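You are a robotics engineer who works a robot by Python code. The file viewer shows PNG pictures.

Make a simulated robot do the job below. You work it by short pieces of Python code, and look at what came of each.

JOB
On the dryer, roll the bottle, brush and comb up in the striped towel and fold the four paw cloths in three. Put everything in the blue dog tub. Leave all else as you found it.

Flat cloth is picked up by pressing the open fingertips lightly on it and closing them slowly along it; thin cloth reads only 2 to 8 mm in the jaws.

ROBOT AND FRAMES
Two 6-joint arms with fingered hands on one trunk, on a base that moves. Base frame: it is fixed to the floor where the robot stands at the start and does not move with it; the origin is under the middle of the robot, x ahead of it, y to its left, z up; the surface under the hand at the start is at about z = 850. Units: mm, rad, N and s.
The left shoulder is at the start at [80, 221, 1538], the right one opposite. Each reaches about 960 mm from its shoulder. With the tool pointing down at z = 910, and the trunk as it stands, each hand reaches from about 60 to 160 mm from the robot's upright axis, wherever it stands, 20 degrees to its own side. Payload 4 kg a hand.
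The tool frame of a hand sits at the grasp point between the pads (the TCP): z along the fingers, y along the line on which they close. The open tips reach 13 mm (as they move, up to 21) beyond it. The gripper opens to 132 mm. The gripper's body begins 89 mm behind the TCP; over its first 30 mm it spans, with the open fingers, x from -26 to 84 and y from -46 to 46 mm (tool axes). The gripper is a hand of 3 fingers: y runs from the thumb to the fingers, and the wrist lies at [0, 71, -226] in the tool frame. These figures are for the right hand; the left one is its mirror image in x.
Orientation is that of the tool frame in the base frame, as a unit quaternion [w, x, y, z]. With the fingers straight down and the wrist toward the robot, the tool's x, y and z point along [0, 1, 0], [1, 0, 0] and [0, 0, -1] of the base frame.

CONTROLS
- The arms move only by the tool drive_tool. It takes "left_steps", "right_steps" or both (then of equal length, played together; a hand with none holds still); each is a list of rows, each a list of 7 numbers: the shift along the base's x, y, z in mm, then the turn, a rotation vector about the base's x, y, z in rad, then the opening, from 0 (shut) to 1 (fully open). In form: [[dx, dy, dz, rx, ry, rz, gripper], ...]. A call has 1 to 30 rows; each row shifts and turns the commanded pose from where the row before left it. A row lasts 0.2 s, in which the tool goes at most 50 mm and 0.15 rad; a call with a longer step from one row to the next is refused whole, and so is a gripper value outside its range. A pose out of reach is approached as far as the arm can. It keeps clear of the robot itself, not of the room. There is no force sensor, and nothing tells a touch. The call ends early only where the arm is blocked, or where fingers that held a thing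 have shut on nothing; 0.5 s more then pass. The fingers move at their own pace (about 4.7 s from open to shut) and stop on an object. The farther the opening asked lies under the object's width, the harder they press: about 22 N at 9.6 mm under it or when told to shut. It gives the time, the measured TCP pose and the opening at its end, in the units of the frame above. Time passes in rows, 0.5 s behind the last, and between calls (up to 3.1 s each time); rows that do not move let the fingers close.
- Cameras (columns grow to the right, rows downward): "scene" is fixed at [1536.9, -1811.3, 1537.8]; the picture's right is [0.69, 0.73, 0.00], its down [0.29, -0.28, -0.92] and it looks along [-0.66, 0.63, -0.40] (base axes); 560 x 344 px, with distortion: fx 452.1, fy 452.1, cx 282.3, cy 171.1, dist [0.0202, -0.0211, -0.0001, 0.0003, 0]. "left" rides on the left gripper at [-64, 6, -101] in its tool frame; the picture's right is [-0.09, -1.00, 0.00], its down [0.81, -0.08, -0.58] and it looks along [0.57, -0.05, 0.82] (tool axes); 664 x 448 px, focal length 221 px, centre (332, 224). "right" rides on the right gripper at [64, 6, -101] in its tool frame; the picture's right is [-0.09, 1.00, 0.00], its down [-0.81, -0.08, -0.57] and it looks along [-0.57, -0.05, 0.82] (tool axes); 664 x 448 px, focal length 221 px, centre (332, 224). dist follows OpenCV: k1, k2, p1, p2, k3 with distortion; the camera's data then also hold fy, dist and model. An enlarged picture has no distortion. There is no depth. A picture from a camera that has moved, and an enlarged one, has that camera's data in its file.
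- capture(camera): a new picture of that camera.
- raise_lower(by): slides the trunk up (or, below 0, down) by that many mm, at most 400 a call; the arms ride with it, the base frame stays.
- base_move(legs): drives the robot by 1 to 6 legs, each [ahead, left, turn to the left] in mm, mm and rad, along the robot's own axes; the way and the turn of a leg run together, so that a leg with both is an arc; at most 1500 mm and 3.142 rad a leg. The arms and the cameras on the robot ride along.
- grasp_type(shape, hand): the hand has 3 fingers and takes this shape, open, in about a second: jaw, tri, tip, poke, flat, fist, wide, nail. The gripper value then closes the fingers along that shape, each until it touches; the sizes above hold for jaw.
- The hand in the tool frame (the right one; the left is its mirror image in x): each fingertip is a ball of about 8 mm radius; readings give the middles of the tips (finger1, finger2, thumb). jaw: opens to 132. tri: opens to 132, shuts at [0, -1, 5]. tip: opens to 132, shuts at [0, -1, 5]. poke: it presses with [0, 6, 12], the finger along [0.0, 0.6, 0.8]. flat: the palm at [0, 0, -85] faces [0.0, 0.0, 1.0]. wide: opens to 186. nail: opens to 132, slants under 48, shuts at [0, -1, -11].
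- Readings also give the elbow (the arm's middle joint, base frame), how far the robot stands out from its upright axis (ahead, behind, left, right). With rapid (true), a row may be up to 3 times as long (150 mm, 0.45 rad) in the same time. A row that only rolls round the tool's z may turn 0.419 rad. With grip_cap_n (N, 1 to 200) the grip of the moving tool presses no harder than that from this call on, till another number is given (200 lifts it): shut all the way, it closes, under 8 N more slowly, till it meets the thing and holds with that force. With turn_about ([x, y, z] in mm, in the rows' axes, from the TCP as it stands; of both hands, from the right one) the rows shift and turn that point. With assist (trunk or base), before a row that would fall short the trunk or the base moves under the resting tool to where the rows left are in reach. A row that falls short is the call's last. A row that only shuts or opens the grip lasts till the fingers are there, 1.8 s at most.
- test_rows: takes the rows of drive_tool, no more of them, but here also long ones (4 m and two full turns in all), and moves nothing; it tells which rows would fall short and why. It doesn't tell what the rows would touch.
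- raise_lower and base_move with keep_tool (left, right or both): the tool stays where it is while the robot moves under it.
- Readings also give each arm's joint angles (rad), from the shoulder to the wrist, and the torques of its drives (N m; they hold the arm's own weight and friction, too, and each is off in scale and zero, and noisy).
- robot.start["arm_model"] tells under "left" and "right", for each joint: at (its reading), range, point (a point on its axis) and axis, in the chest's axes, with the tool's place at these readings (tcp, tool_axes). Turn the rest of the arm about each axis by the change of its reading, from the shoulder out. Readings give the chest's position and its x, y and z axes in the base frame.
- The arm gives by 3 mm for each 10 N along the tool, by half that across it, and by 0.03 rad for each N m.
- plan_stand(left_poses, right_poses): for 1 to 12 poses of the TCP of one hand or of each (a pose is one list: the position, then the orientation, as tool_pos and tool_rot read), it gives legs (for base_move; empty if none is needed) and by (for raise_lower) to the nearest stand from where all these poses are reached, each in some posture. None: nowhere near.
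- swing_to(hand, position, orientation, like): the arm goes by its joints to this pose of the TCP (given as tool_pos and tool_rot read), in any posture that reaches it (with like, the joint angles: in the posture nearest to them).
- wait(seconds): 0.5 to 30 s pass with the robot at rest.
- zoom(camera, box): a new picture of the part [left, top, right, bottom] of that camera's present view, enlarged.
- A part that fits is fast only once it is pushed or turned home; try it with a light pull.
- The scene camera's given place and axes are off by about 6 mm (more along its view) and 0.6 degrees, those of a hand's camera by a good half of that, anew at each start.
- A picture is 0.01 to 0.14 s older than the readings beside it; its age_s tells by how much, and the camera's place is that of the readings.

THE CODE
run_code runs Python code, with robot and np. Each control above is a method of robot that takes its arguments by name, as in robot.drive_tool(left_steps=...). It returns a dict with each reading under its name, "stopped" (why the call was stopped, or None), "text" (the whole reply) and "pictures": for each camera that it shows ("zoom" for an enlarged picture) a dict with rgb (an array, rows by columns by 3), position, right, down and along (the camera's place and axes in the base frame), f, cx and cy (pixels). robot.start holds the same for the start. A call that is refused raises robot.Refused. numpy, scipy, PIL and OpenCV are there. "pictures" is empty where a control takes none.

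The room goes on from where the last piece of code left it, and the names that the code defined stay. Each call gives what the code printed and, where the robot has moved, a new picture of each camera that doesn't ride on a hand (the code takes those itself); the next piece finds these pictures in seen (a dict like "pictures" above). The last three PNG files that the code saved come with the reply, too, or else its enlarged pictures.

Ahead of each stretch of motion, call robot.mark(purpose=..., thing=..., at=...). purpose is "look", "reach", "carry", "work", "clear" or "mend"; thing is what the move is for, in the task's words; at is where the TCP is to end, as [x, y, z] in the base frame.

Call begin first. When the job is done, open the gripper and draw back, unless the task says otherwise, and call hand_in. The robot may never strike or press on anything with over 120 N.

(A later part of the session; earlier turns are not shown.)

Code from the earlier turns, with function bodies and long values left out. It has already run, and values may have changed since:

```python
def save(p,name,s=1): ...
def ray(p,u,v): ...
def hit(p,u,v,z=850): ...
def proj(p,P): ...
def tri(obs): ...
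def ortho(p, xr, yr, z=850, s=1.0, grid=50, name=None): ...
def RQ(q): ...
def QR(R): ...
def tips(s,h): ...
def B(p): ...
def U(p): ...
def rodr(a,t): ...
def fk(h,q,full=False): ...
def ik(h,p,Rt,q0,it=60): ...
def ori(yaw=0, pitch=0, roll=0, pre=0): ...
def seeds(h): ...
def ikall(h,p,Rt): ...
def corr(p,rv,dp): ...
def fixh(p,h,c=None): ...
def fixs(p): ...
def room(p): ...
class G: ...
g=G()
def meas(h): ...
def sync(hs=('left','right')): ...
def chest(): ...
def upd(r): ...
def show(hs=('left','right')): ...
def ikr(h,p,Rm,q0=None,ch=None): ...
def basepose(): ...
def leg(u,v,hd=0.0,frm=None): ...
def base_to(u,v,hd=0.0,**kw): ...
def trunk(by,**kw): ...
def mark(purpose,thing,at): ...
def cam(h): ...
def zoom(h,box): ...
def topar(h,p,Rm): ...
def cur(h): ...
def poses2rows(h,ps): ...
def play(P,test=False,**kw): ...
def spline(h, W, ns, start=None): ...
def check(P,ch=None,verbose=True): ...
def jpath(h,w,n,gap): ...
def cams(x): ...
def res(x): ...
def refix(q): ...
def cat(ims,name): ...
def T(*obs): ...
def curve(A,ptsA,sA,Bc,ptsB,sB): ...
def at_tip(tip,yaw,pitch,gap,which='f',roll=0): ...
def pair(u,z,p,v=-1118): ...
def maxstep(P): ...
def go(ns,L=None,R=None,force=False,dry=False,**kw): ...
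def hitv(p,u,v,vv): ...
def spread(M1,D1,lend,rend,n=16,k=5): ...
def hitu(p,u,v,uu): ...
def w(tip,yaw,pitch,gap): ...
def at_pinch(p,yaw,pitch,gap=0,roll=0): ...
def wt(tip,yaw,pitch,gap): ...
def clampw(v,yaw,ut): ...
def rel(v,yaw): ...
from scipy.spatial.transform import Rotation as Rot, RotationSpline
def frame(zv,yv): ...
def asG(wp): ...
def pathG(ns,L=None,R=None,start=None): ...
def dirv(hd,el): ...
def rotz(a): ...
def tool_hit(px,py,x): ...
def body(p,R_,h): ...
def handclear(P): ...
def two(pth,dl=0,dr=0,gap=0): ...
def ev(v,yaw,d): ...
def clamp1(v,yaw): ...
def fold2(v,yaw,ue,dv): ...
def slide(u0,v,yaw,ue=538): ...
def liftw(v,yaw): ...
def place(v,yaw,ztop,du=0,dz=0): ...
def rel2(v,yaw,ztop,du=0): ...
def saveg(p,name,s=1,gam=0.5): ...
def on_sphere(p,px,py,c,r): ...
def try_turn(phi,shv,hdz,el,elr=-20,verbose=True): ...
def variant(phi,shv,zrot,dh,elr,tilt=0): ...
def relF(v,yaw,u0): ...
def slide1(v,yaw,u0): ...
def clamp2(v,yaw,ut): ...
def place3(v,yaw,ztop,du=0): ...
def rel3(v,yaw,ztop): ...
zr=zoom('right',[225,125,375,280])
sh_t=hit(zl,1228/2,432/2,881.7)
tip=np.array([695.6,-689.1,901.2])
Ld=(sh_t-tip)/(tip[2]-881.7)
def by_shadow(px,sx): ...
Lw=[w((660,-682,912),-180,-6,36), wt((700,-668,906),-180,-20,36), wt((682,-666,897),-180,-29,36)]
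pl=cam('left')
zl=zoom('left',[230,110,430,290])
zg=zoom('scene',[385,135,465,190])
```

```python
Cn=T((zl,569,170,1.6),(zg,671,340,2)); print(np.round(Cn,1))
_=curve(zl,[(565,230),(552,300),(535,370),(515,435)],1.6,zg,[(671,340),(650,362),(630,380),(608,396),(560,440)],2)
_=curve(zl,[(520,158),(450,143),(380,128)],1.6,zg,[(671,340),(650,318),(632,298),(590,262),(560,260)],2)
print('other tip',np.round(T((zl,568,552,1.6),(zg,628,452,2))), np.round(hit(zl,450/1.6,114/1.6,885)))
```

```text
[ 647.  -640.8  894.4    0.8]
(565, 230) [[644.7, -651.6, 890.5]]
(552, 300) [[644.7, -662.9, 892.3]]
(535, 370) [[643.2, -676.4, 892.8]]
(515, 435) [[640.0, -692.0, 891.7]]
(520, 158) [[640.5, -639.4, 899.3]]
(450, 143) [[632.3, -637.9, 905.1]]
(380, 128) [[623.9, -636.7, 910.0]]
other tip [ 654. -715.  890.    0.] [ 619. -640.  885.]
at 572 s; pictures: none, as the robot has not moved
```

```python
def leanR(hd,lean):
    # fingers lean by 'lean' degrees toward heading hd; y (thumb->fingers) points the same way
    return frame(dirv(hd,lean-90),dirv(hd,lean))
def thumbG(tip,R_,gap): return (np.array(tip,float)-R_@np.array([0,-(gap/2+8.5),4.5]),R_,gap)
def pinchG(p,R_,gap=0): return (np.array(p,float)-5*R_[:,2],R_,gap)
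R1=leanR(-155,34); R2=leanR(-132,40)
Lw=[thumbG((672,-634,897),R1,30), thumbG((645,-622,894.5),R2,24), thumbG((631,-637,893.5),R2,22), thumbG((626,-649,896.5),R2,22)]
P=pathG([4,3,3,3],L=Lw)
if check(P): play(P)
show(['left'])
zl=zoom('left',[230,110,430,290]); saveg(zl,'z1.png',1.6,0.7)
zg=zoom('scene',[385,135,465,190]); saveg(zg,'z.png',2,0.8)
```

```text
left rows 13 step 9.0 rot 0.138 dq 0.11 qend [-0.19, 0.51, 0.0, 1.07, 0.0, -1.58, -2.1]  []
t 575.1 chest [  53.3 -697.5 1472.6] head -0.5
left pos [ 617.5 -656.5  912.6] err [-0.4  1.5  0.1] ang 0.2 gap 22.0 q [-0.2  0.5  0.   1.1 -0.  -1.6 -2.1] tips [[596.0, -661.3, 920.4], [614.2, -678.1, 920.2], [625.7, -646.5, 896.9]]
at 575 s; pictures: scene, z1.png, z.png
```

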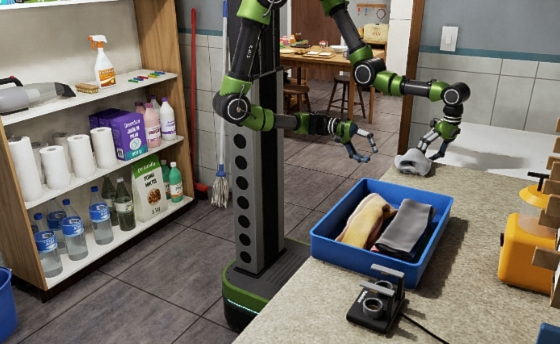

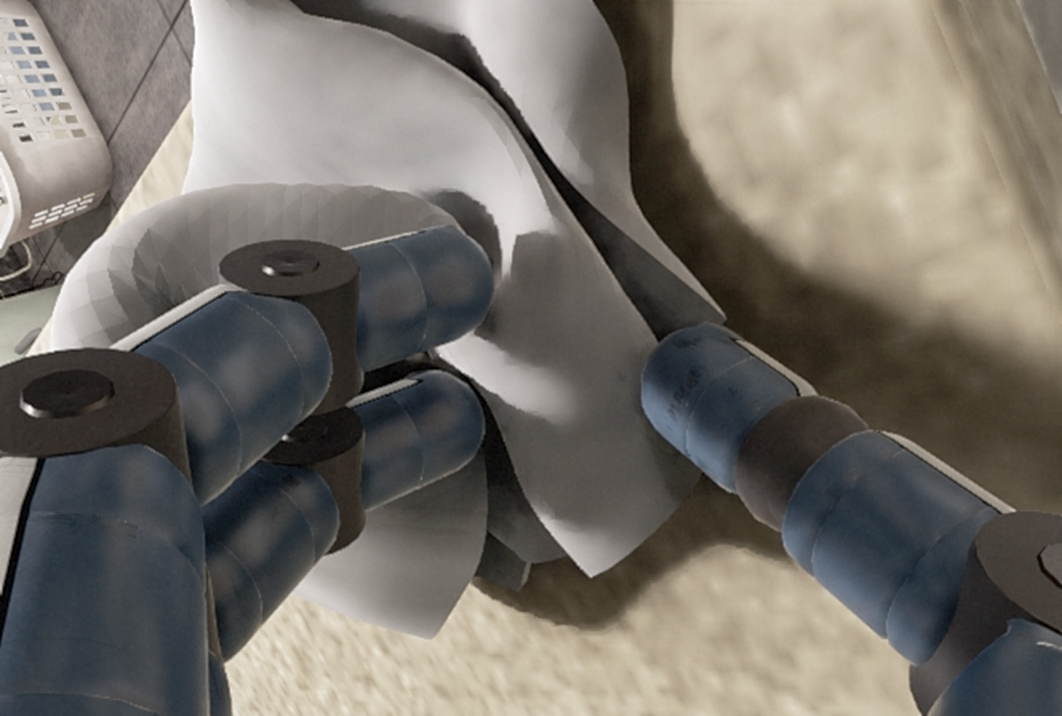

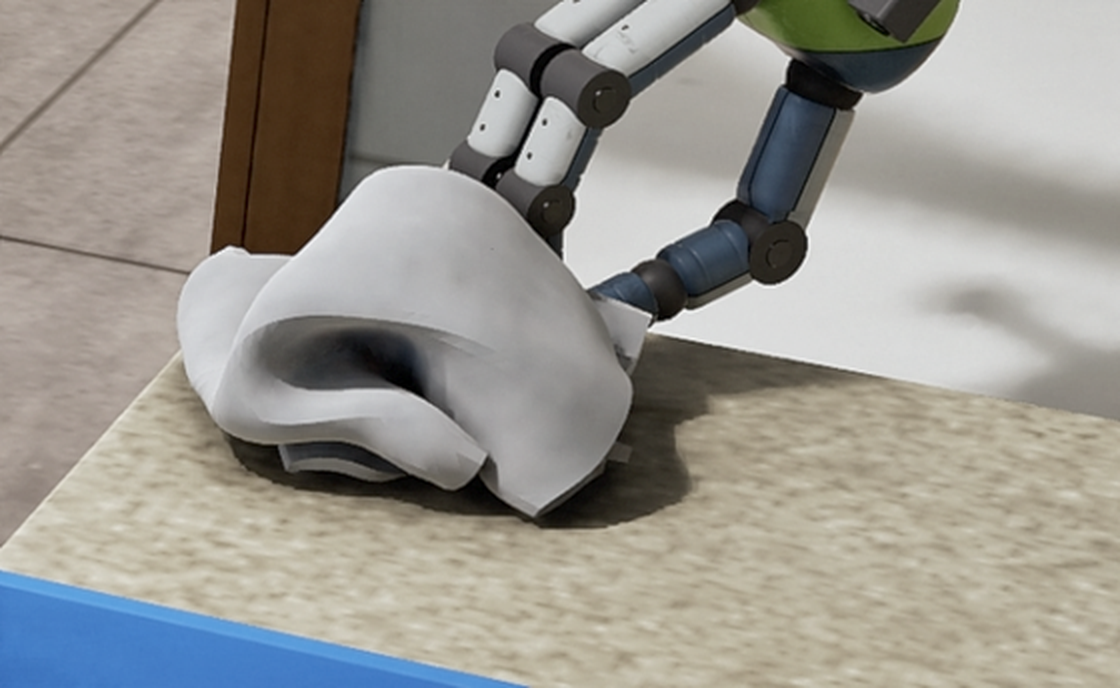

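```python
_=curve(zg,[(651,315),(645,335),(638,360)],2,zl,[(760,400),(700,480),(650,535),(590,577)],1.6)
_=curve(zg,[(630,306),(610,298),(592,291)],2,zl,[(560,195),(600,258),(655,335),(700,400),(735,445)],1.6)
for zz in (892,900,908): 
    q=hit(zg,651/2,315/2,zz); print(np.round(q),np.round(proj(zl,q)*1.6))
print(np.round(proj(zl,(625.7,-646.5,896.9))*1.6),np.round(proj(zg,(625.7,-646.5,896.9))*2))
```

```text
(651, 315) []
(645, 335) []
(638, 360) [[644.6, -667.5, 897.4]]
(630, 306) []
(610, 298) [[629.5, -641.3, 903.5]]
(592, 291) [[624.4, -641.7, 904.8]]
[ 637. -620.  892.] [921. 407.]
[ 641. -640.  900.] [777. 488.]
[ 645. -659.  908.] [654. 557.]
[704. 394.] [589. 323.]
at 575 s; pictures: none, as the robot has not moved
```

```python
R3=leanR(-134,26)
tt=np.array([627,-650,893.5])
Lw=[thumbG(tt,R3,20), pinchG(tt+R3[:,1]*10+[-1,-1,0],R3,0), pinchG(tt+R3[:,1]*10+[-1,-1,0],R3,0)]
P=pathG([3,6,2],L=Lw)
if check(P): play(P,grip_cap_n=12)
show(['left'])
zl=zoom('left',[230,110,430,290]); saveg(zl,'z1.png',1.6,0.7)
zg=zoom('scene',[385,135,465,190]); saveg(zg,'z.png',2,0.8)
```

```text
left rows 11 step 3.2 rot 0.082 dq 0.07 qend [-0.28, 0.44, 0.0, 1.21, -0.22, -1.53, -2.05]  []
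t 577.6 chest [  53.  -697.7 1472.6] head -0.5
left pos [ 620.6 -654.8  903.1] err [-0.7  1.1  0.7] ang 0.2 gap 13.4 q [-0.3  0.4  0.   1.2 -0.2 -1.5 -2.1] tips [[604.3, -653.9, 905.6], [621.1, -671.2, 905.0], [626.5, -649.2, 897.7]]
at 578 s; pictures: scene, z1.png, z.png
```

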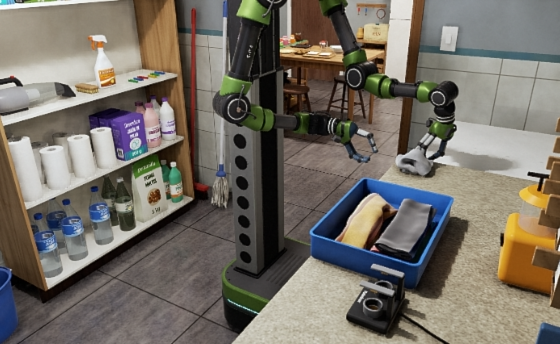

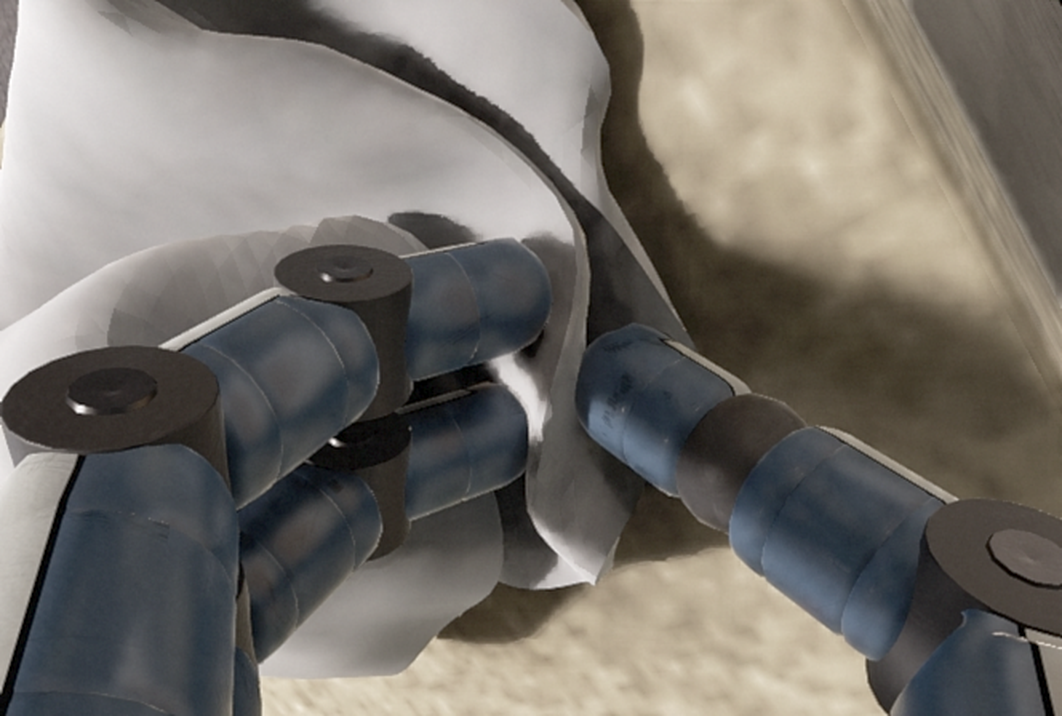

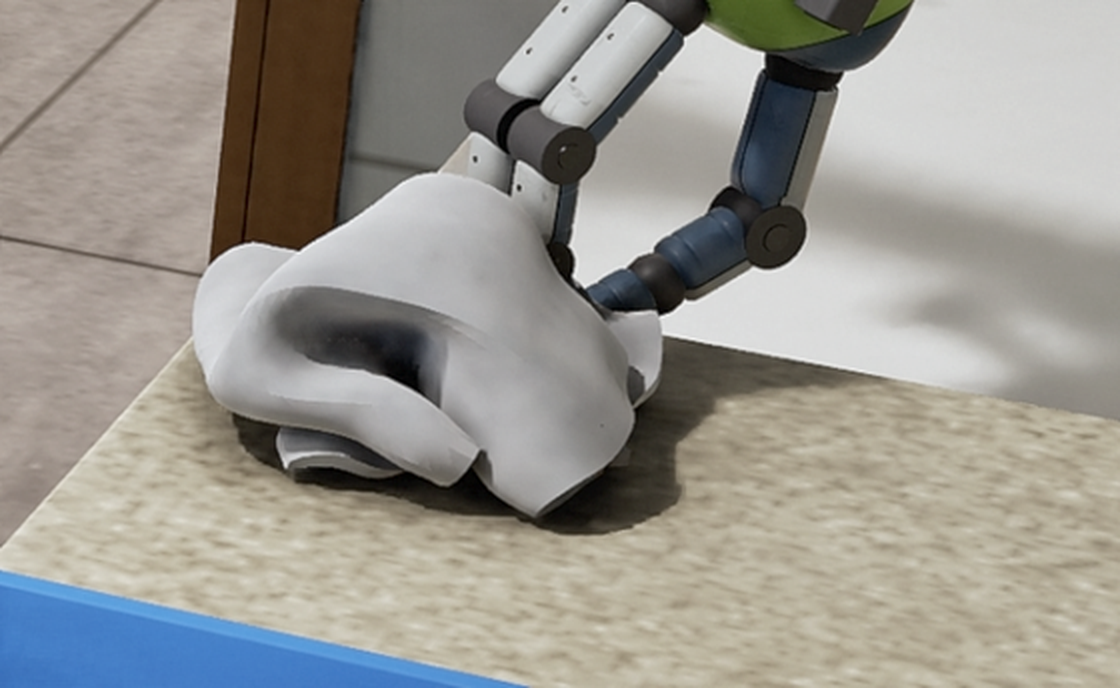

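```python
show('left right'.split()) if False else None
```

```text
at 578 s; pictures: none, as the robot has not moved
```

```python
show()
print(cur('left'),cur('right'))
pl=cam('left'); save(pl,'l.png',1.5)
ps=cam('scene'); save(ps,'s.png',2)
pr=cam('right'); save(pr,'r.png',1.5)
```

```text
t 577.6 chest [  53.  -697.7 1472.6] head -0.5
left pos [ 620.6 -654.8  903.1] err [-0.7  1.1  0.7] ang 0.2 gap 13.4 q [-0.3  0.4  0.   1.2 -0.2 -1.5 -2.1] tips [[604.3, -653.9, 905.6], [621.1, -671.2, 905.0], [626.5, -649.2, 897.7]]
right pos [ 449.9 -758.2  926.3] err [-0.1  1.8  1.3] ang 0.3 gap 31.7 q [-1.  -0.5  0.   1.8 -1.8 -1.1 -1.3] tips [[440.2, -770.6, 904.0], [440.1, -746.4, 904.3], [466.7, -758.2, 943.7]]
[ 621.3 -655.9  902.4 -131.   -17.7  -19.3    0. ] [ 450. -760.  925.  180.   54.   -0.   30.]
at 578 s; pictures: l.png, s.png, r.png
```

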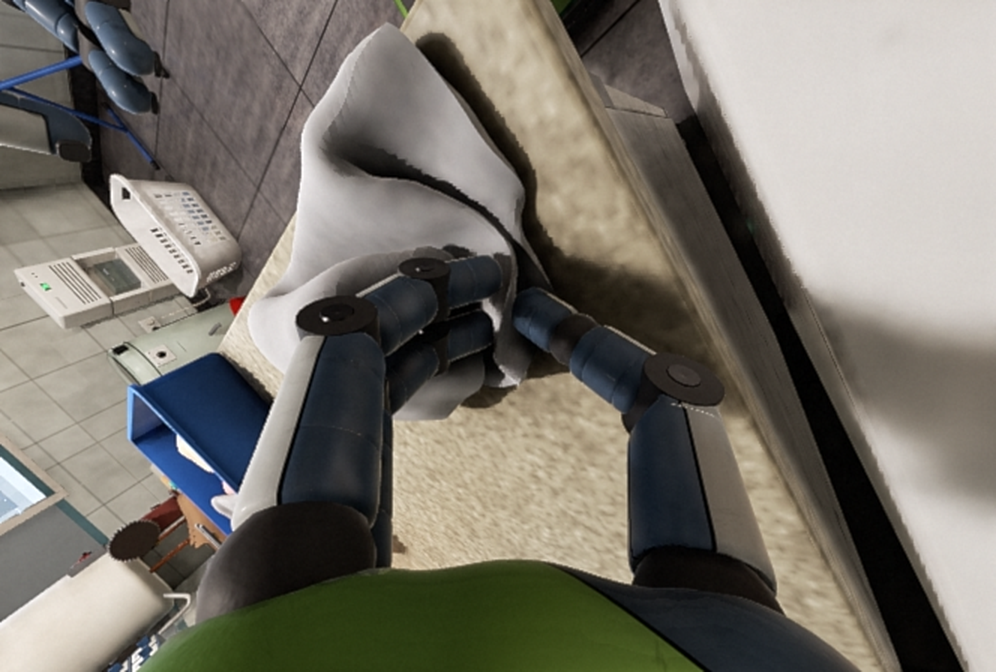

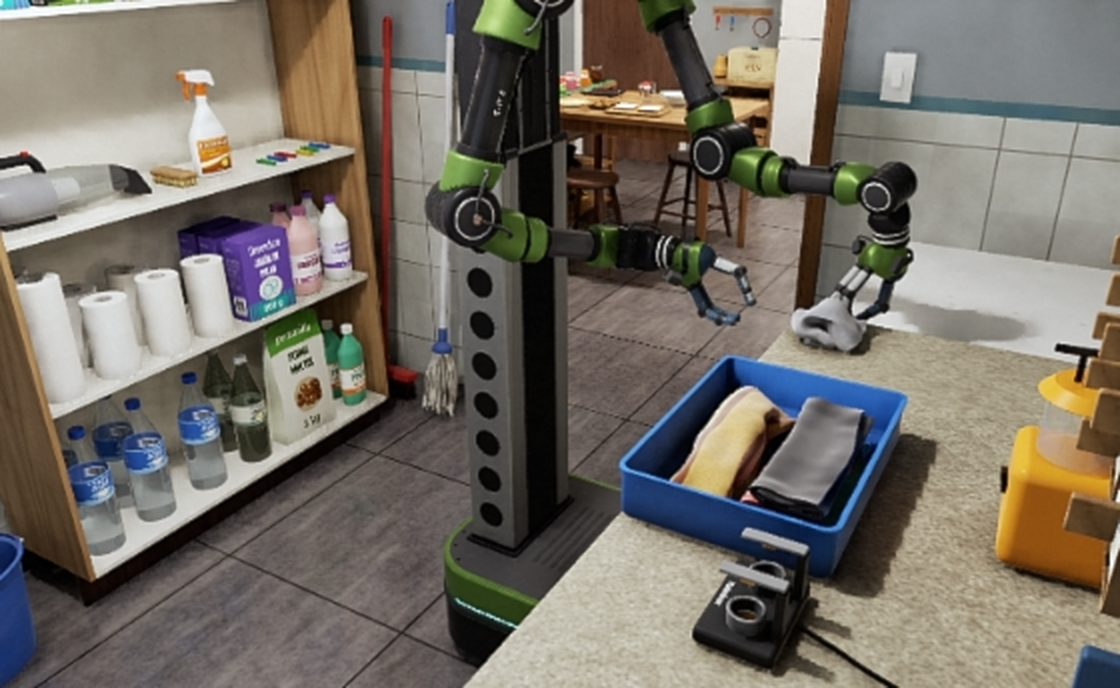

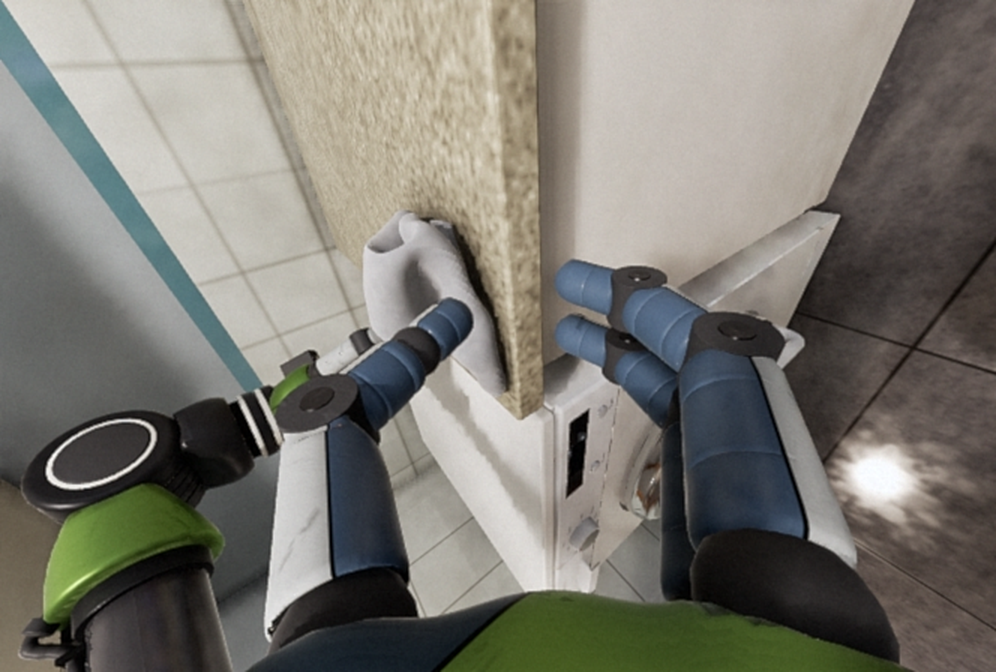

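```python
R0=g.cmd['left'][1]
Lw=[(np.array([622,-655,935.]),R0,0.),[640,-648,1060,-148,0,-10,0],[690,-624,1295,-172,32,0,0]]
Rw=[[452,-775,945,180,52,0,32],[500,-825,1040,178,32,25,45],[675,-864,1095,171,-3,75,60]]
P=pathG([4,5,8],Lw,Rw); print(check(P)); print(handclear(P))
play(P,test=True)
```

```text
left rows 44 step 37.5 rot 0.136 dq 0.13 qend [-0.51, 0.98, 0.0, 1.52, 0.02, -2.01, -3.0] BAD [(24, 8, np.float64(0.09)), (25, 20, np.float64(0.22)), (26, 32, np.float64(0.35)), (27, 43, np.float64(0.47)), (28, 54, np.float64(0.6)), (29, 65, np.float64(0.72)), (30, 76, np.float64(0.84)), (31, 87, np.float64(0.95))]
right rows 44 step 29.8 rot 0.139 dq 0.27 qend [0.32, 0.52, 0.0, 1.08, 1.11, -2.01, -0.79] BAD [(40, 6, np.float64(0.03)), (41, 15, np.float64(0.07)), (42, 22, np.float64(0.09)), (43, 26, np.float64(0.11))]
False
[157. 157. 157. 158. 158. 159. 160. 161. 162. 163. 164. 165. 166. 167. 169. 170. 171. 171. 171. 172. 174. 175. 177. 180. 184. 187. 192. 188. 183. 178. 173.
 168. 165. 162. 160. 160. 157. 158. 164. 177. 191. 211. 235. 261.]
left hand would fall short: row 25, 26, 27, 28, 29, 30 (row 25: joint 6 at its end (1 is at the shoulder); short by 3.0 mm and 0.087 rad; another posture of the arm reaches the last pose; with assist the robot looks for a place from which the rows are in reach)
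left fingertips at the last pose, as now bent (base frame): [[792.0, -418.0, 1002.0], [778.0, -437.0, 1003.0], [801.0, -440.0, 998.0]]
right fingertips at the last pose, as now bent (base frame): [[686.0, -606.0, 1020.0], [705.0, -620.0, 1026.0], [691.0, -635.0, 981.0]]
at 578 s; pictures: scene
```

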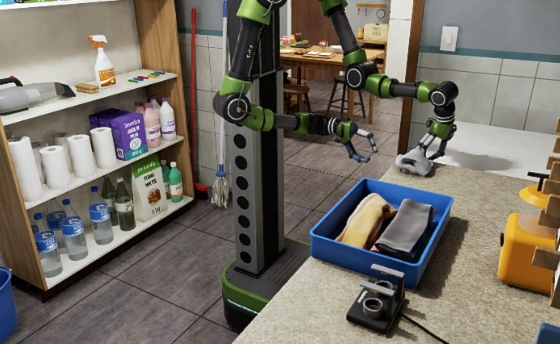

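```python
print(R0.round(2)); print(ori(-131,-17.7,-19.3).round(2)); print(ori(-148,0,-10).round(2)); print(ori(-172,32,0).round(2)); print(ori(180,54,0).round(2)); print(ori(171,-3,75).round(2))
print(g.cmd['right'][1].round(2))
```

```text
[[ 0.7 -0.6 -0.3]
 [-0.7 -0.7 -0.3]
 [-0.   0.4 -0.9]]
[[-0.9  0.1 -0.3]
 [ 0.   1.   0.1]
 [ 0.3  0.1 -0.9]]
[[-1.   0.2  0.1]
 [ 0.2  0.9  0.3]
 [-0.   0.3 -1. ]]
[[-0.7  0.2  0.7]
 [ 0.6  0.7  0.3]
 [-0.4  0.7 -0.6]]
[[-0.4  0.   0.9]
 [ 0.7  0.7  0.3]
 [-0.6  0.8 -0.3]]
[[-0.6  0.7  0.3]
 [ 0.2 -0.2  0.9]
 [ 0.8  0.6  0. ]]
[[-0.  -0.6  0.8]
 [-1.   0.  -0. ]
 [-0.  -0.8 -0.6]]
at 578 s; pictures: none, as the robot has not moved
```

```python
R0=np.array([[0,1,0],[1,0,0],[0,0,-1.]]).T
print(np.abs(ori(180,54,0)-g.cmd['right'][1]).max(), cur('left'), cur('right'))
Rl_=g.cmd['left'][1]
Lw=[(np.array([622,-655,935.]),Rl_,0.),[640,-648,1060,-148,0,-10,0],[690,-624,1295,-172,32,0,0]]
Rw=[[452,-775,945,180,52,0,32],[500,-825,1040,178,32,25,45],[675,-864,1095,171,-3,75,60]]
P=pathG([4,5,8],Lw,Rw); print(check(P)); print(handclear(P))
play(P,test=True)
```

```text
3.3306690738754696e-16 [ 621.3 -655.9  902.4 -131.   -17.7  -19.3    0. ] [ 450. -760.  925.  180.   54.   -0.   30.]
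left rows 17 step 32.9 rot 0.093 dq 0.10 qend [-0.38, 0.51, 0.0, 2.14, -0.46, -1.45, -2.84]  []
right rows 17 step 28.7 rot 0.136 dq 0.56 qend [0.31, 0.38, 0.0, 1.38, 1.19, -1.3, -2.89]  []
True
[157. 159. 161. 163. 161. 161. 163. 166. 169. 175. 182. 193. 206. 222. 242. 265. 292.]
every row is in reach
left fingertips at the last pose, as now bent (base frame): [[831.0, -383.0, 1287.0], [841.0, -405.0, 1288.0], [851.0, -387.0, 1300.0]]
right fingertips at the last pose, as now bent (base frame): [[875.0, -630.0, 1087.0], [876.0, -623.0, 1110.0], [920.0, -613.0, 1090.0]]
at 578 s; pictures: scene
```

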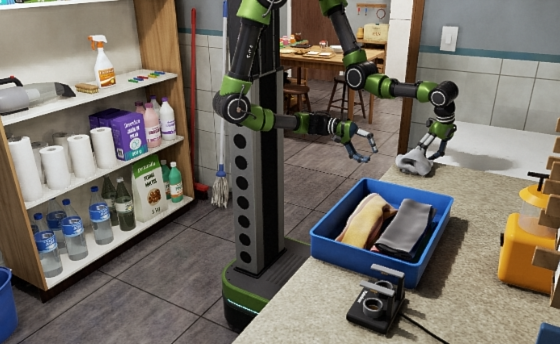

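```python
mark('carry','light gray paw cloth',[690,-624,1295])
P=pathG([4,6,9],Lw,Rw)
r=play(P,grip_cap_n=12); show()
pl=cam('left'); save(pl,'l.png',1.5)
pr=cam('right'); save(pr,'r.png',1.5)
ps=cam('scene'); save(ps,'s.png',2)
```

```text
t 582.9 chest [  54.6 -698.1 1472.6] head -0.5
left pos [ 689.4 -623.  1295.8] err [-0.6  1.   0.8] ang 0.1 gap 10.3 q [-0.4  0.5  0.   2.2 -0.5 -1.5 -2.8] tips [[683.3, -613.2, 1287.9], [685.8, -636.6, 1289.4], [699.7, -621.3, 1299.3]]
right pos [ 674.2 -862.3 1095.2] err [-0.8  1.7  0.2] ang 0.1 gap 59.8 q [ 0.3  0.4  0.   1.4  1.2 -1.3 -2.9] tips [[634.3, -860.9, 1088.0], [638.2, -854.3, 1111.5], [711.6, -858.1, 1087.6]]
at 584 s; pictures: scene, l.png, r.png, s.png
```

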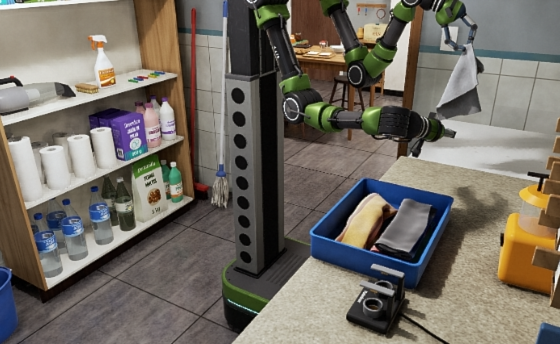

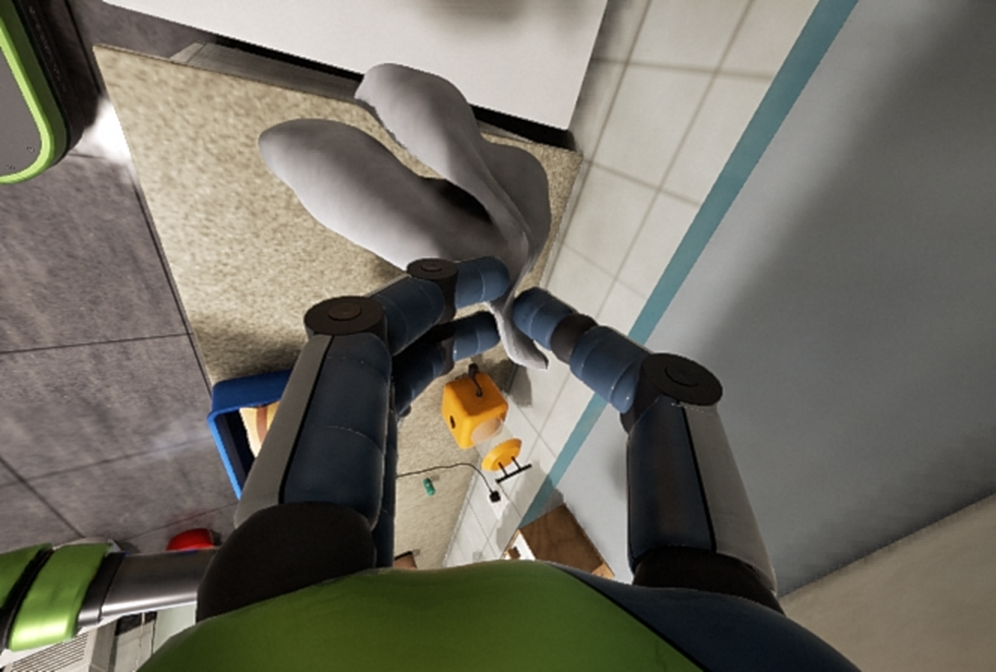

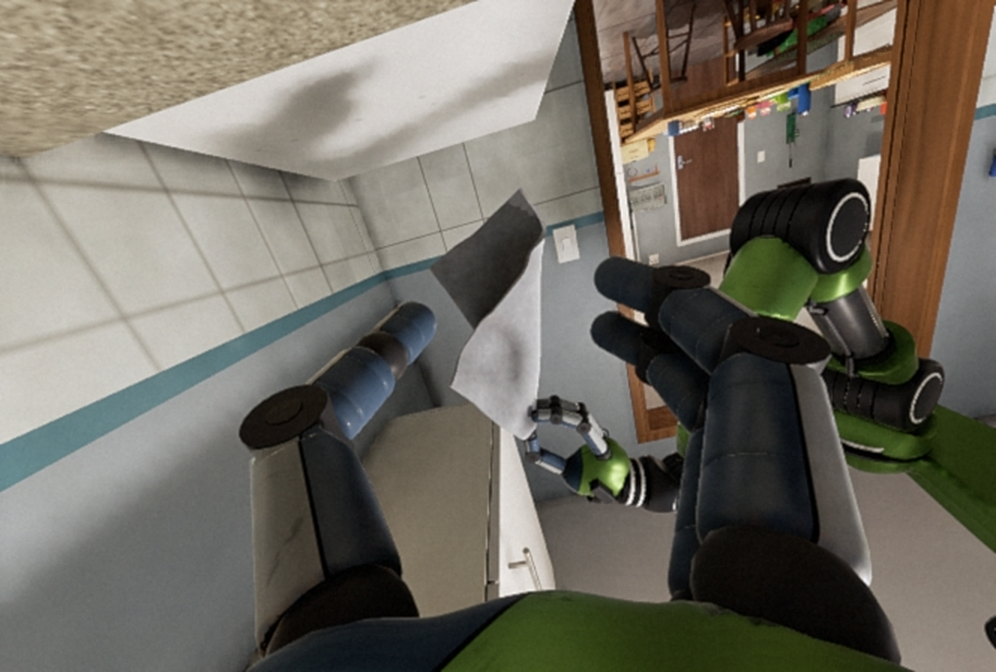

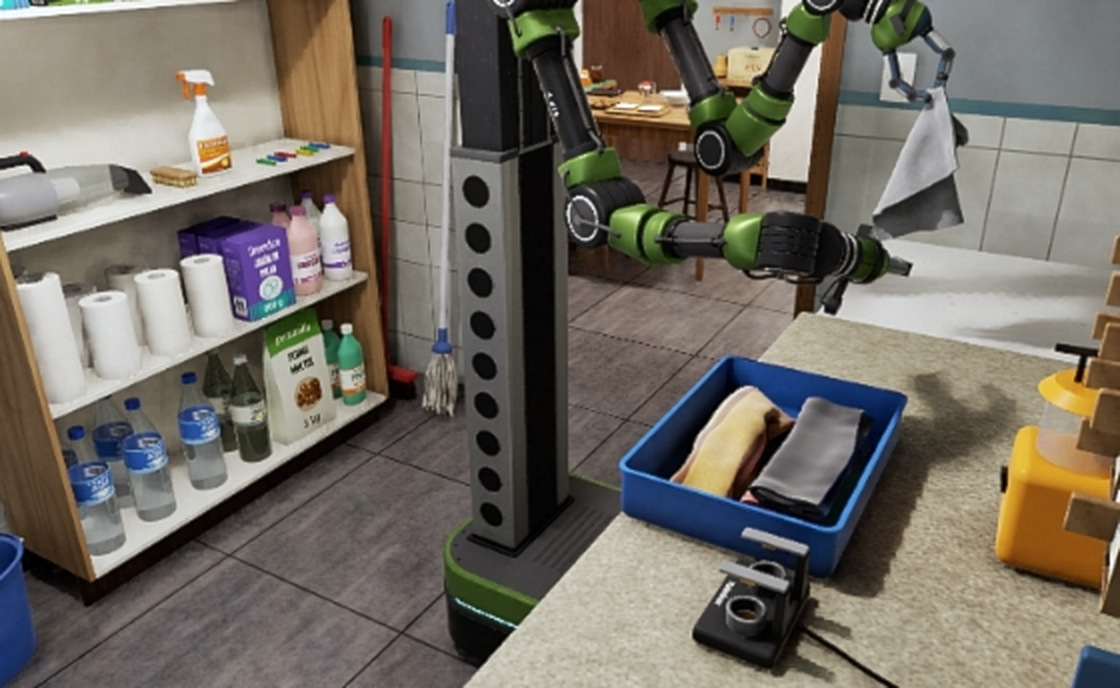

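```python
zs1=zoom('scene',[415,25,515,135]); save(zs1,'a.png',2 if zs1['rgb'].shape[1]<500 else 1.5); print(zs1['rgb'].shape)
zr1=zoom('right',[250,110,430,310]); saveg(zr1,'b.png',1.5,0.7); print(zr1['rgb'].shape)
zl1=zoom('left',[160,30,400,270]); saveg(zl1,'c.png',1.5,0.8); print(zl1['rgb'].shape)
```

```text
(344, 560, 3)
(448, 664, 3)
(448, 664, 3)
at 588 s; pictures: a.png, b.png, c.png
```

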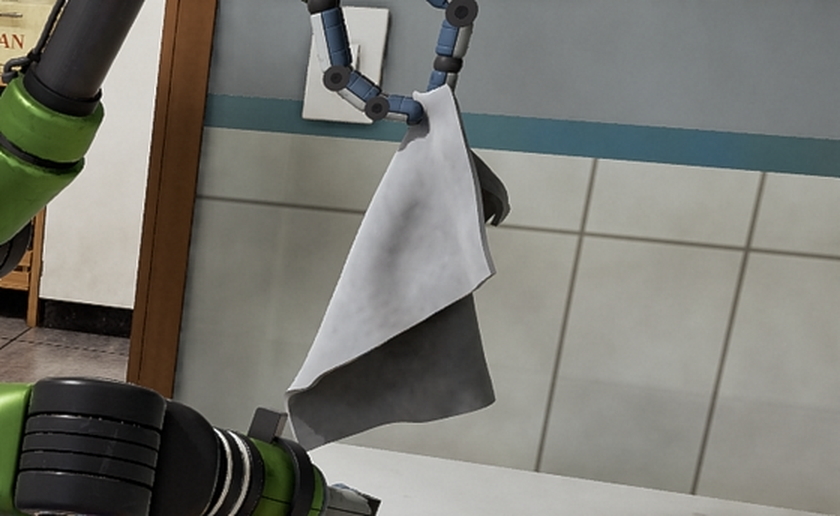

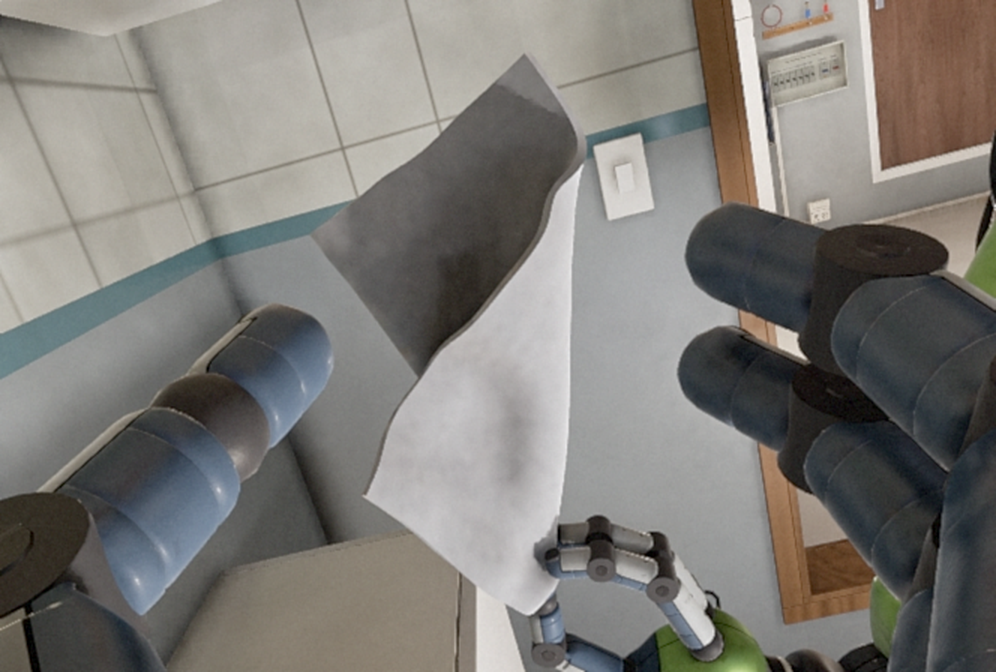

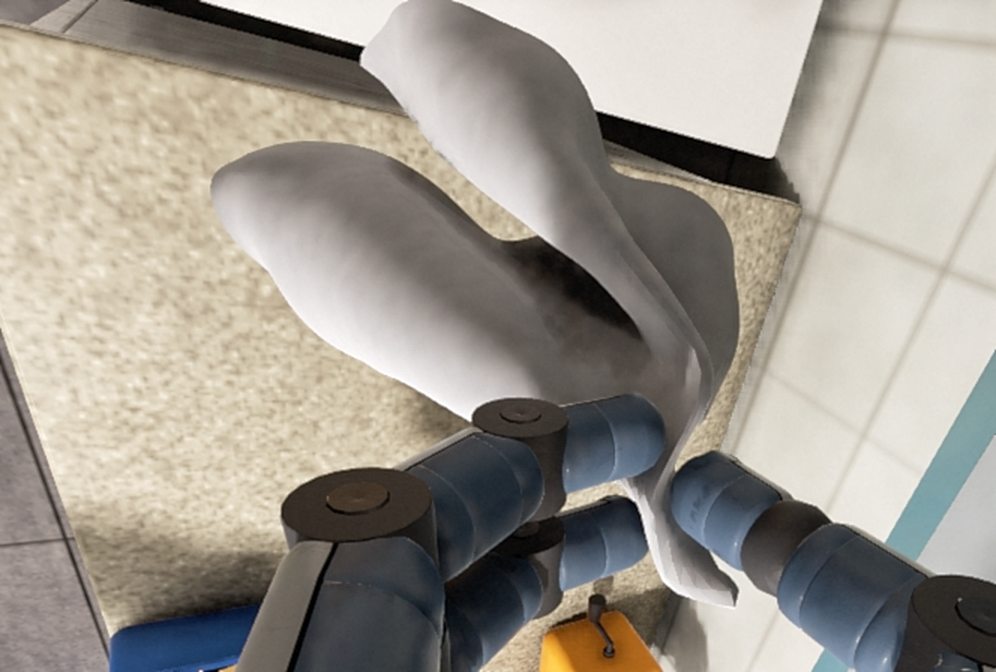

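```python
print('A',T((zs1,493,273,1.5),(zr1,365,496,1.5)))
print('top',T((zs1,448,85,1.5),(zr1,533,614,1.5)))
print('C',T((zs1,494,402,1.5),(zr1,312,236,1.5)))
print('D',T((zs1,303,450,1.5),(zr1,526,54,1.5)))
print('fold',T((zs1,287,395,1.5),(zr1,584,160,1.5)))
print('edge from A')
curve(zr1,[(378,460),(388,425),(410,388),(445,348),(490,300),(530,250),(552,200),(575,170)],1.5,zs1,[(493,273),(470,292),(420,320),(370,350),(325,372),(300,390),(287,397)],1.5)
```

```text
A [ 760.2 -685.9 1199.7    0.4]
top [ 707.5 -643.5 1310.7    0.7]
C [ 766.1 -607.2 1091.9    0.5]
D [ 644.1 -617.8 1039.7    0.3]
fold [ 632.4 -646.5 1087.9    0.4]
edge from A
(378, 460) [[751.3, -677.6, 1188.0]]
(388, 425) [[747.5, -654.3, 1181.6]]
(410, 388) [[733.3, -648.1, 1168.3]]
(445, 348) [[711.0, -655.6, 1151.3]]
(490, 300) [[685.0, -669.8, 1131.6]]
(530, 250) [[663.6, -666.0, 1116.0]]
(552, 200) [[649.1, -647.8, 1100.6]]
(575, 170) [[637.3, -652.5, 1090.5]]
at 588 s; pictures: none, as the robot has not moved
```

```python
A_=np.array([760.2,-685.9,1199.7])
ps=cam('scene'); pr=cam('right'); pl=cam('left')
c=proj(ps,A_); zs2=zoom('scene',[c[0]-45,c[1]-35,c[0]+30,c[1]+22]); saveg(zs2,'a.png',1.8,0.9)
c=proj(pr,A_); zr2=zoom('right',[c[0]-45,c[1]-55,c[0]+75,c[1]+40]); saveg(zr2,'b.png',1.5,0.9)
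print(proj(pl,A_))
```

```text
[331.7 202. ]
at 589 s; pictures: a.png, b.png
```

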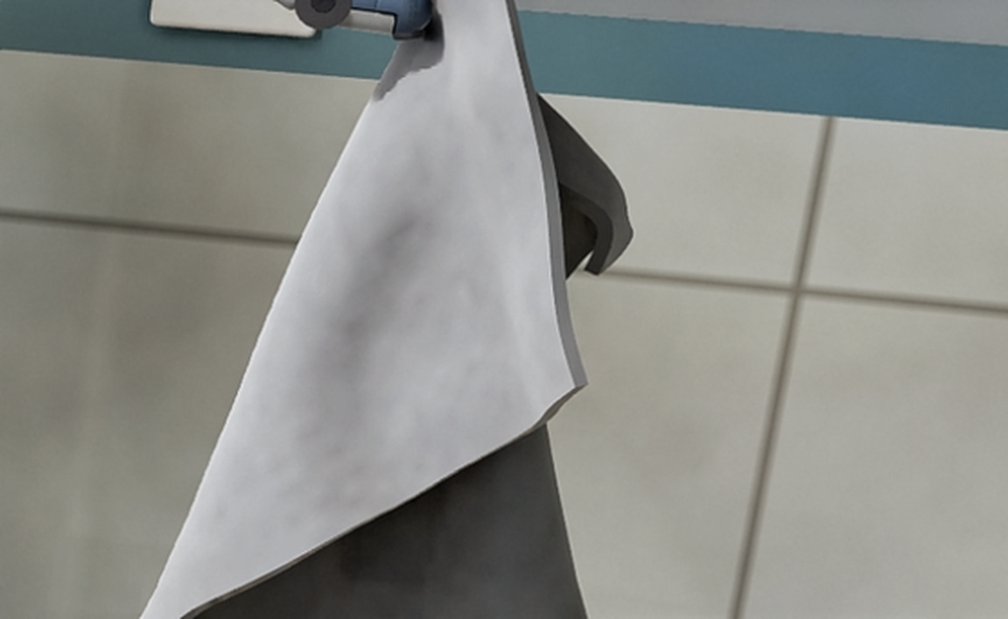

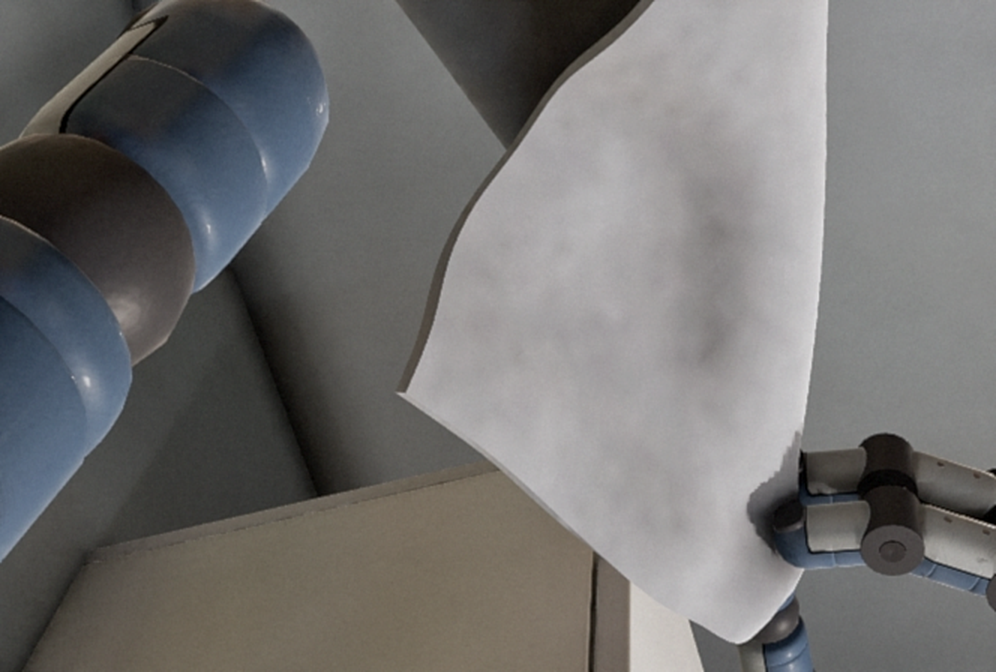

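```python
print('A',T((zs2,581,386,1.8),(zr2,402,394,1.5)))
print('e2'); curve(zr2,[(412,368),(424,335),(434,295),(446,252),(470,208),(500,168),(530,125),(560,82)],1.5,zs2,[(581,386),(562,403),(542,424),(500,447),(450,474),(400,501),(340,535),(270,573),(190,615)],1.5*1.2)
print('e1'); curve(zr2,[(430,412),(460,435),(500,468),(550,510),(600,556),(660,600)],1.5,zs2,[(581,386),(568,345),(560,300),(556,250),(551,200),(543,150),(532,100),(520,50),(510,0)],1.8)
```

```text
A [ 757.8 -688.7 1199.     0.3]
e2
(412, 368) [[751.7, -695.8, 1190.5]]
(424, 335) [[748.6, -690.4, 1186.4]]
(434, 295) [[747.3, -677.5, 1183.7]]
(446, 252) [[745.3, -663.5, 1180.2]]
(470, 208) [[738.8, -656.3, 1174.1]]
(500, 168) [[729.9, -655.2, 1167.1]]
(530, 125) [[721.2, -652.3, 1160.0]]
(560, 82) [[712.5, -649.5, 1152.9]]
e1
(430, 412) [[754.0, -685.8, 1206.0]]
(460, 435) [[750.2, -683.0, 1214.4]]
(500, 468) [[745.5, -677.5, 1227.4]]
(550, 510) [[739.6, -669.3, 1245.4]]
(600, 556) [[732.8, -664.2, 1263.4]]
(660, 600) [[723.4, -656.8, 1283.9]]
at 589 s; pictures: none, as the robot has not moved
```

```python
print([ (j.get('range')) for j in robot.start['arm_model']['left']['joints']] if 'joints' in robot.start['arm_model']['left'] else robot.start['arm_model']['left'].keys())
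A_=np.array([757.8,-688.7,1199.]); e1=np.array([-0.34,0.37,0.86]); e2=np.array([-0.52,0.63,-0.58]); e2-=e1*(e1@e2)*0.5; e2/=np.linalg.norm(e2)
pL,RL=g.cmd['left']
for ang in (0,-15,-25,-35,-45):
  for sh in ((0,0,0),(-40,0,0),(-40,40,0),(-40,-40,0),(-80,0,-30)):
    Rz=rotz(ang); pl2=pL+np.array(sh); 
    ql,el_,al=ikr('left',pl2,Rz@RL,np.array(g.s['left_joint angles']))
    pin=pl2+Rz@(A_+19*e2+20*e1-pL); zz=Rz@e2; n=Rz@np.cross(e1,e2)
    Rr=frame(zz,n); tcp=pin-5*zz
    qr,er,ar=ikr('right',tcp,Rr,np.array(g.s['right_joint angles']))
    qr2,er2,ar2=ikr('right',tcp-50*zz,Rr,qr)
    hc=handclear({'left':[(pl2,Rz@RL,0)],'right':[(tcp,Rr,0)]})
    print(ang,sh,'L',round(el_),round(al,2),np.round(ql,2)[4:],'R',round(er),round(ar,2),round(er2),np.round(qr,2),hc)
```

```text
dict_keys(['at', 'range', 'point', 'axis', 'slides', 'tcp', 'tool_axes'])
0 (0, 0, 0) L 0 0.0 [-0.5 -1.5 -2.8] R 33 0.36 36 [-0.1  1.1  0.   0.6  1.1 -1.5 -3. ] [94.]
0 (-40, 0, 0) L 0 0.0 [-0.5 -1.5 -2.9] R 17 0.19 22 [-0.1  0.9  0.   1.   1.1 -1.6 -3. ] [94.]
0 (-40, 40, 0) L 0 0.0 [-0.4 -1.5 -2.9] R 16 0.18 20 [-0.2  0.9  0.   1.   1.1 -1.5 -3. ] [94.]
0 (-40, -40, 0) L 0 0.0 [-0.6 -1.5 -2.8] R 19 0.21 24 [-0.   0.9  0.   1.   1.1 -1.6 -3. ] [94.]
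0 (-80, 0, -30) L 0 0.0 [-0.5 -1.5 -2.8] R 13 0.14 15 [-0.1  0.7  0.   1.2  1.1 -1.6 -3. ] [94.]
-15 (0, 0, 0) L 1 0.01 [-0.1 -1.4 -3. ] R 1 0.01 3 [-0.1  0.8  0.   1.2  1.  -1.4 -3. ] [94.]
-15 (-40, 0, 0) L 1 0.01 [-0.1 -1.5 -3. ] R 0 0.0 0 [-0.1  0.7  0.   1.4  1.  -1.4 -2.9] [94.]
-15 (-40, 40, 0) L 4 0.05 [-0.  -1.5 -3. ] R 0 0.0 0 [-0.1  0.7  0.   1.4  1.  -1.4 -2.9] [94.]
-15 (-40, -40, 0) L 0 0.0 [-0.2 -1.5 -3. ] R 0 0.0 0 [ 0.   0.7  0.   1.4  1.1 -1.5 -3. ] [94.]
-15 (-80, 0, -30) L 0 0.0 [-0.2 -1.5 -3. ] R 0 0.0 0 [-0.1  0.5  0.   1.6  1.  -1.4 -2.9] [94.]
-25 (0, 0, 0) L 11 0.13 [ 0.1 -1.4 -3. ] R 0 0.0 0 [-0.1  0.6  0.   1.4  0.9 -1.3 -2.8] [94.]
-25 (-40, 0, 0) L 10 0.11 [ 0.1 -1.5 -3. ] R 0 0.0 0 [-0.1  0.5  0.   1.6  0.9 -1.4 -2.8] [94.]
-25 (-40, 40, 0) L 13 0.15 [ 0.2 -1.5 -3. ] R 0 0.0 0 [-0.1  0.6  0.   1.6  0.8 -1.3 -2.7] [94.]
-25 (-40, -40, 0) L 6 0.07 [ 0.  -1.5 -3. ] R 0 0.0 0 [ 0.   0.5  0.   1.6  0.9 -1.4 -2.8] [94.]
-25 (-80, 0, -30) L 9 0.1 [ 0.1 -1.5 -3. ] R 0 0.0 0 [-0.1  0.4  0.   1.7  0.9 -1.4 -2.8] [94.]
-35 (0, 0, 0) L 22 0.24 [ 0.4 -1.4 -3. ] R 0 0.0 0 [-0.1  0.5  0.   1.6  0.8 -1.3 -2.7] [94.]
-35 (-40, 0, 0) L 19 0.21 [ 0.4 -1.5 -3. ] R 0 0.0 0 [-0.1  0.4  0.   1.8  0.8 -1.3 -2.6] [94.]
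-35 (-40, 40, 0) L 22 0.25 [ 0.5 -1.5 -3. ] R 0 0.0 0 [-0.1  0.4  0.   1.8  0.7 -1.3 -2.6] [94.]
-35 (-40, -40, 0) L 16 0.17 [ 0.3 -1.5 -3. ] R 0 0.0 0 [ 0.   0.4  0.   1.8  0.8 -1.4 -2.7] [94.]
-35 (-80, 0, -30) L 19 0.21 [ 0.3 -1.5 -3. ] R 0 0.0 0 [-0.1  0.3  0.   1.9  0.8 -1.3 -2.6] [94.]
-45 (0, 0, 0) L 32 0.35 [ 0.6 -1.5 -3. ] R 0 0.0 0 [-0.1  0.4  0.   1.8  0.6 -1.2 -2.5] [94.]
-45 (-40, 0, 0) L 28 0.31 [ 0.6 -1.5 -3. ] R 0 0.0 0 [-0.1  0.3  0.   2.   0.6 -1.3 -2.4] [94.]
-45 (-40, 40, 0) L 31 0.34 [ 0.7 -1.6 -3. ] R 0 0.0 0 [-0.2  0.3  0.   1.9  0.5 -1.2 -2.4] [94.]
-45 (-40, -40, 0) L 25 0.28 [ 0.5 -1.5 -3. ] R 0 0.0 0 [-0.   0.3  0.   2.   0.7 -1.3 -2.5] [94.]
-45 (-80, 0, -30) L 29 0.32 [ 0.6 -1.5 -3. ] R 0 0.0 0 [-0.1  0.2  0.   2.1  0.6 -1.2 -2.5] [94.]
at 589 s; pictures: none, as the robot has not moved
```

```python
ang=-15; sh=np.array([-55,-35,-5.]); Rz=rotz(ang); pl2=pL+sh; RL2=Rz@RL
Apred=pl2+Rz@(A_-pL); pin=pl2+Rz@(A_+19*e2+20*e1-pL)
zz=rotz(-22)@e2; nn=rotz(-22)@np.cross(e1,e2); Rr=frame(zz,nn)
pre=pin-5*zz-65*zz
print(Apred,pin,pre,zz)
Lw=[(pl2,RL2,0.),None]
pR,RR=g.cmd['right']
mid=np.array([690,-850,1200.])
from scipy.spatial.transform import Slerp
Rm_=Slerp([0,1],Rot.from_matrix([RR,Rr]))([0.7]).as_matrix()[0]
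Rw=[(mid,Rm_,50.),(pre,Rr,44.)]
P=pathG([6,4],Lw,Rw); print(check(P),handclear(P)); t=play(P,test=True)
```

```text
[ 683.7 -739.  1194. ] [ 672.4 -715.6 1200.9] [ 690.2 -771.7 1238.9] [-0.3  0.8 -0.5]
left rows 10 step 17.0 rot 0.044 dq 0.06 qend [-0.41, 0.42, 0.0, 2.31, -0.24, -1.49, -2.97]  []
right rows 10 step 27.4 rot 0.057 dq 0.05 qend [0.09, 0.64, 0.0, 1.55, 1.02, -1.53, -2.85]  []
True [273. 254. 238. 224. 213. 203. 189. 169. 145. 120.]
every row is in reach
left fingertips at the last pose, as now bent (base frame): [[794.0, -430.0, 1283.0], [798.0, -454.0, 1285.0], [811.0, -439.0, 1295.0]]
right fingertips at the last pose, as now bent (base frame): [[857.0, -556.0, 1226.0], [849.0, -545.0, 1246.0], [916.0, -506.0, 1238.0]]
at 589 s; pictures: scene
```

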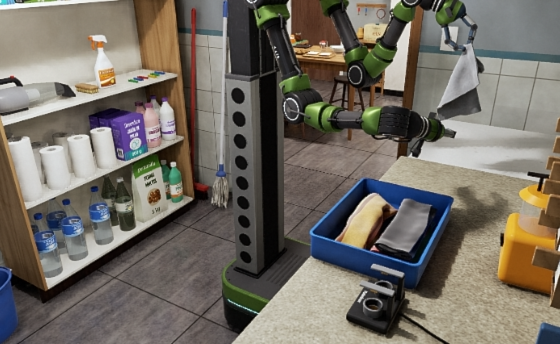

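```python
mark('reach','light gray paw cloth corner',pre)
r=play(P); show()
ps=cam('scene'); pr=cam('right')
c=proj(ps,Apred); zs2=zoom('scene',[c[0]-45,c[1]-35,c[0]+30,c[1]+22]); saveg(zs2,'a.png',1.8,0.9)
c=proj(pr,Apred); print(c); zr2=zoom('right',[c[0]-100,c[1]-90,c[0]+140,c[1]+80]); saveg(zr2,'b.png',1.5,0.9)
save(pr,'r.png',1.5)
```

```text
t 591.7 chest [  55.  -697.8 1472.6] head -0.5
left pos [ 634.9 -658.2 1290.4] err [-0.1  0.8  0.4] ang 0.2 gap 10.1 q [-0.4  0.4  0.   2.3 -0.2 -1.5 -3. ] tips [[631.5, -647.1, 1282.5], [627.1, -670.0, 1284.6], [644.8, -658.9, 1294.9]]
right pos [ 689.7 -769.8 1238.8] err [-0.5  1.9 -0.1] ang 0.3 gap 44.7 q [ 0.1  0.6  0.   1.6  1.  -1.5 -2.8] tips [[662.6, -780.5, 1225.6], [658.1, -769.1, 1245.7], [718.4, -756.6, 1237.4]]
[333.7 147.9]
at 592 s; pictures: scene, a.png, b.png, r.png
```

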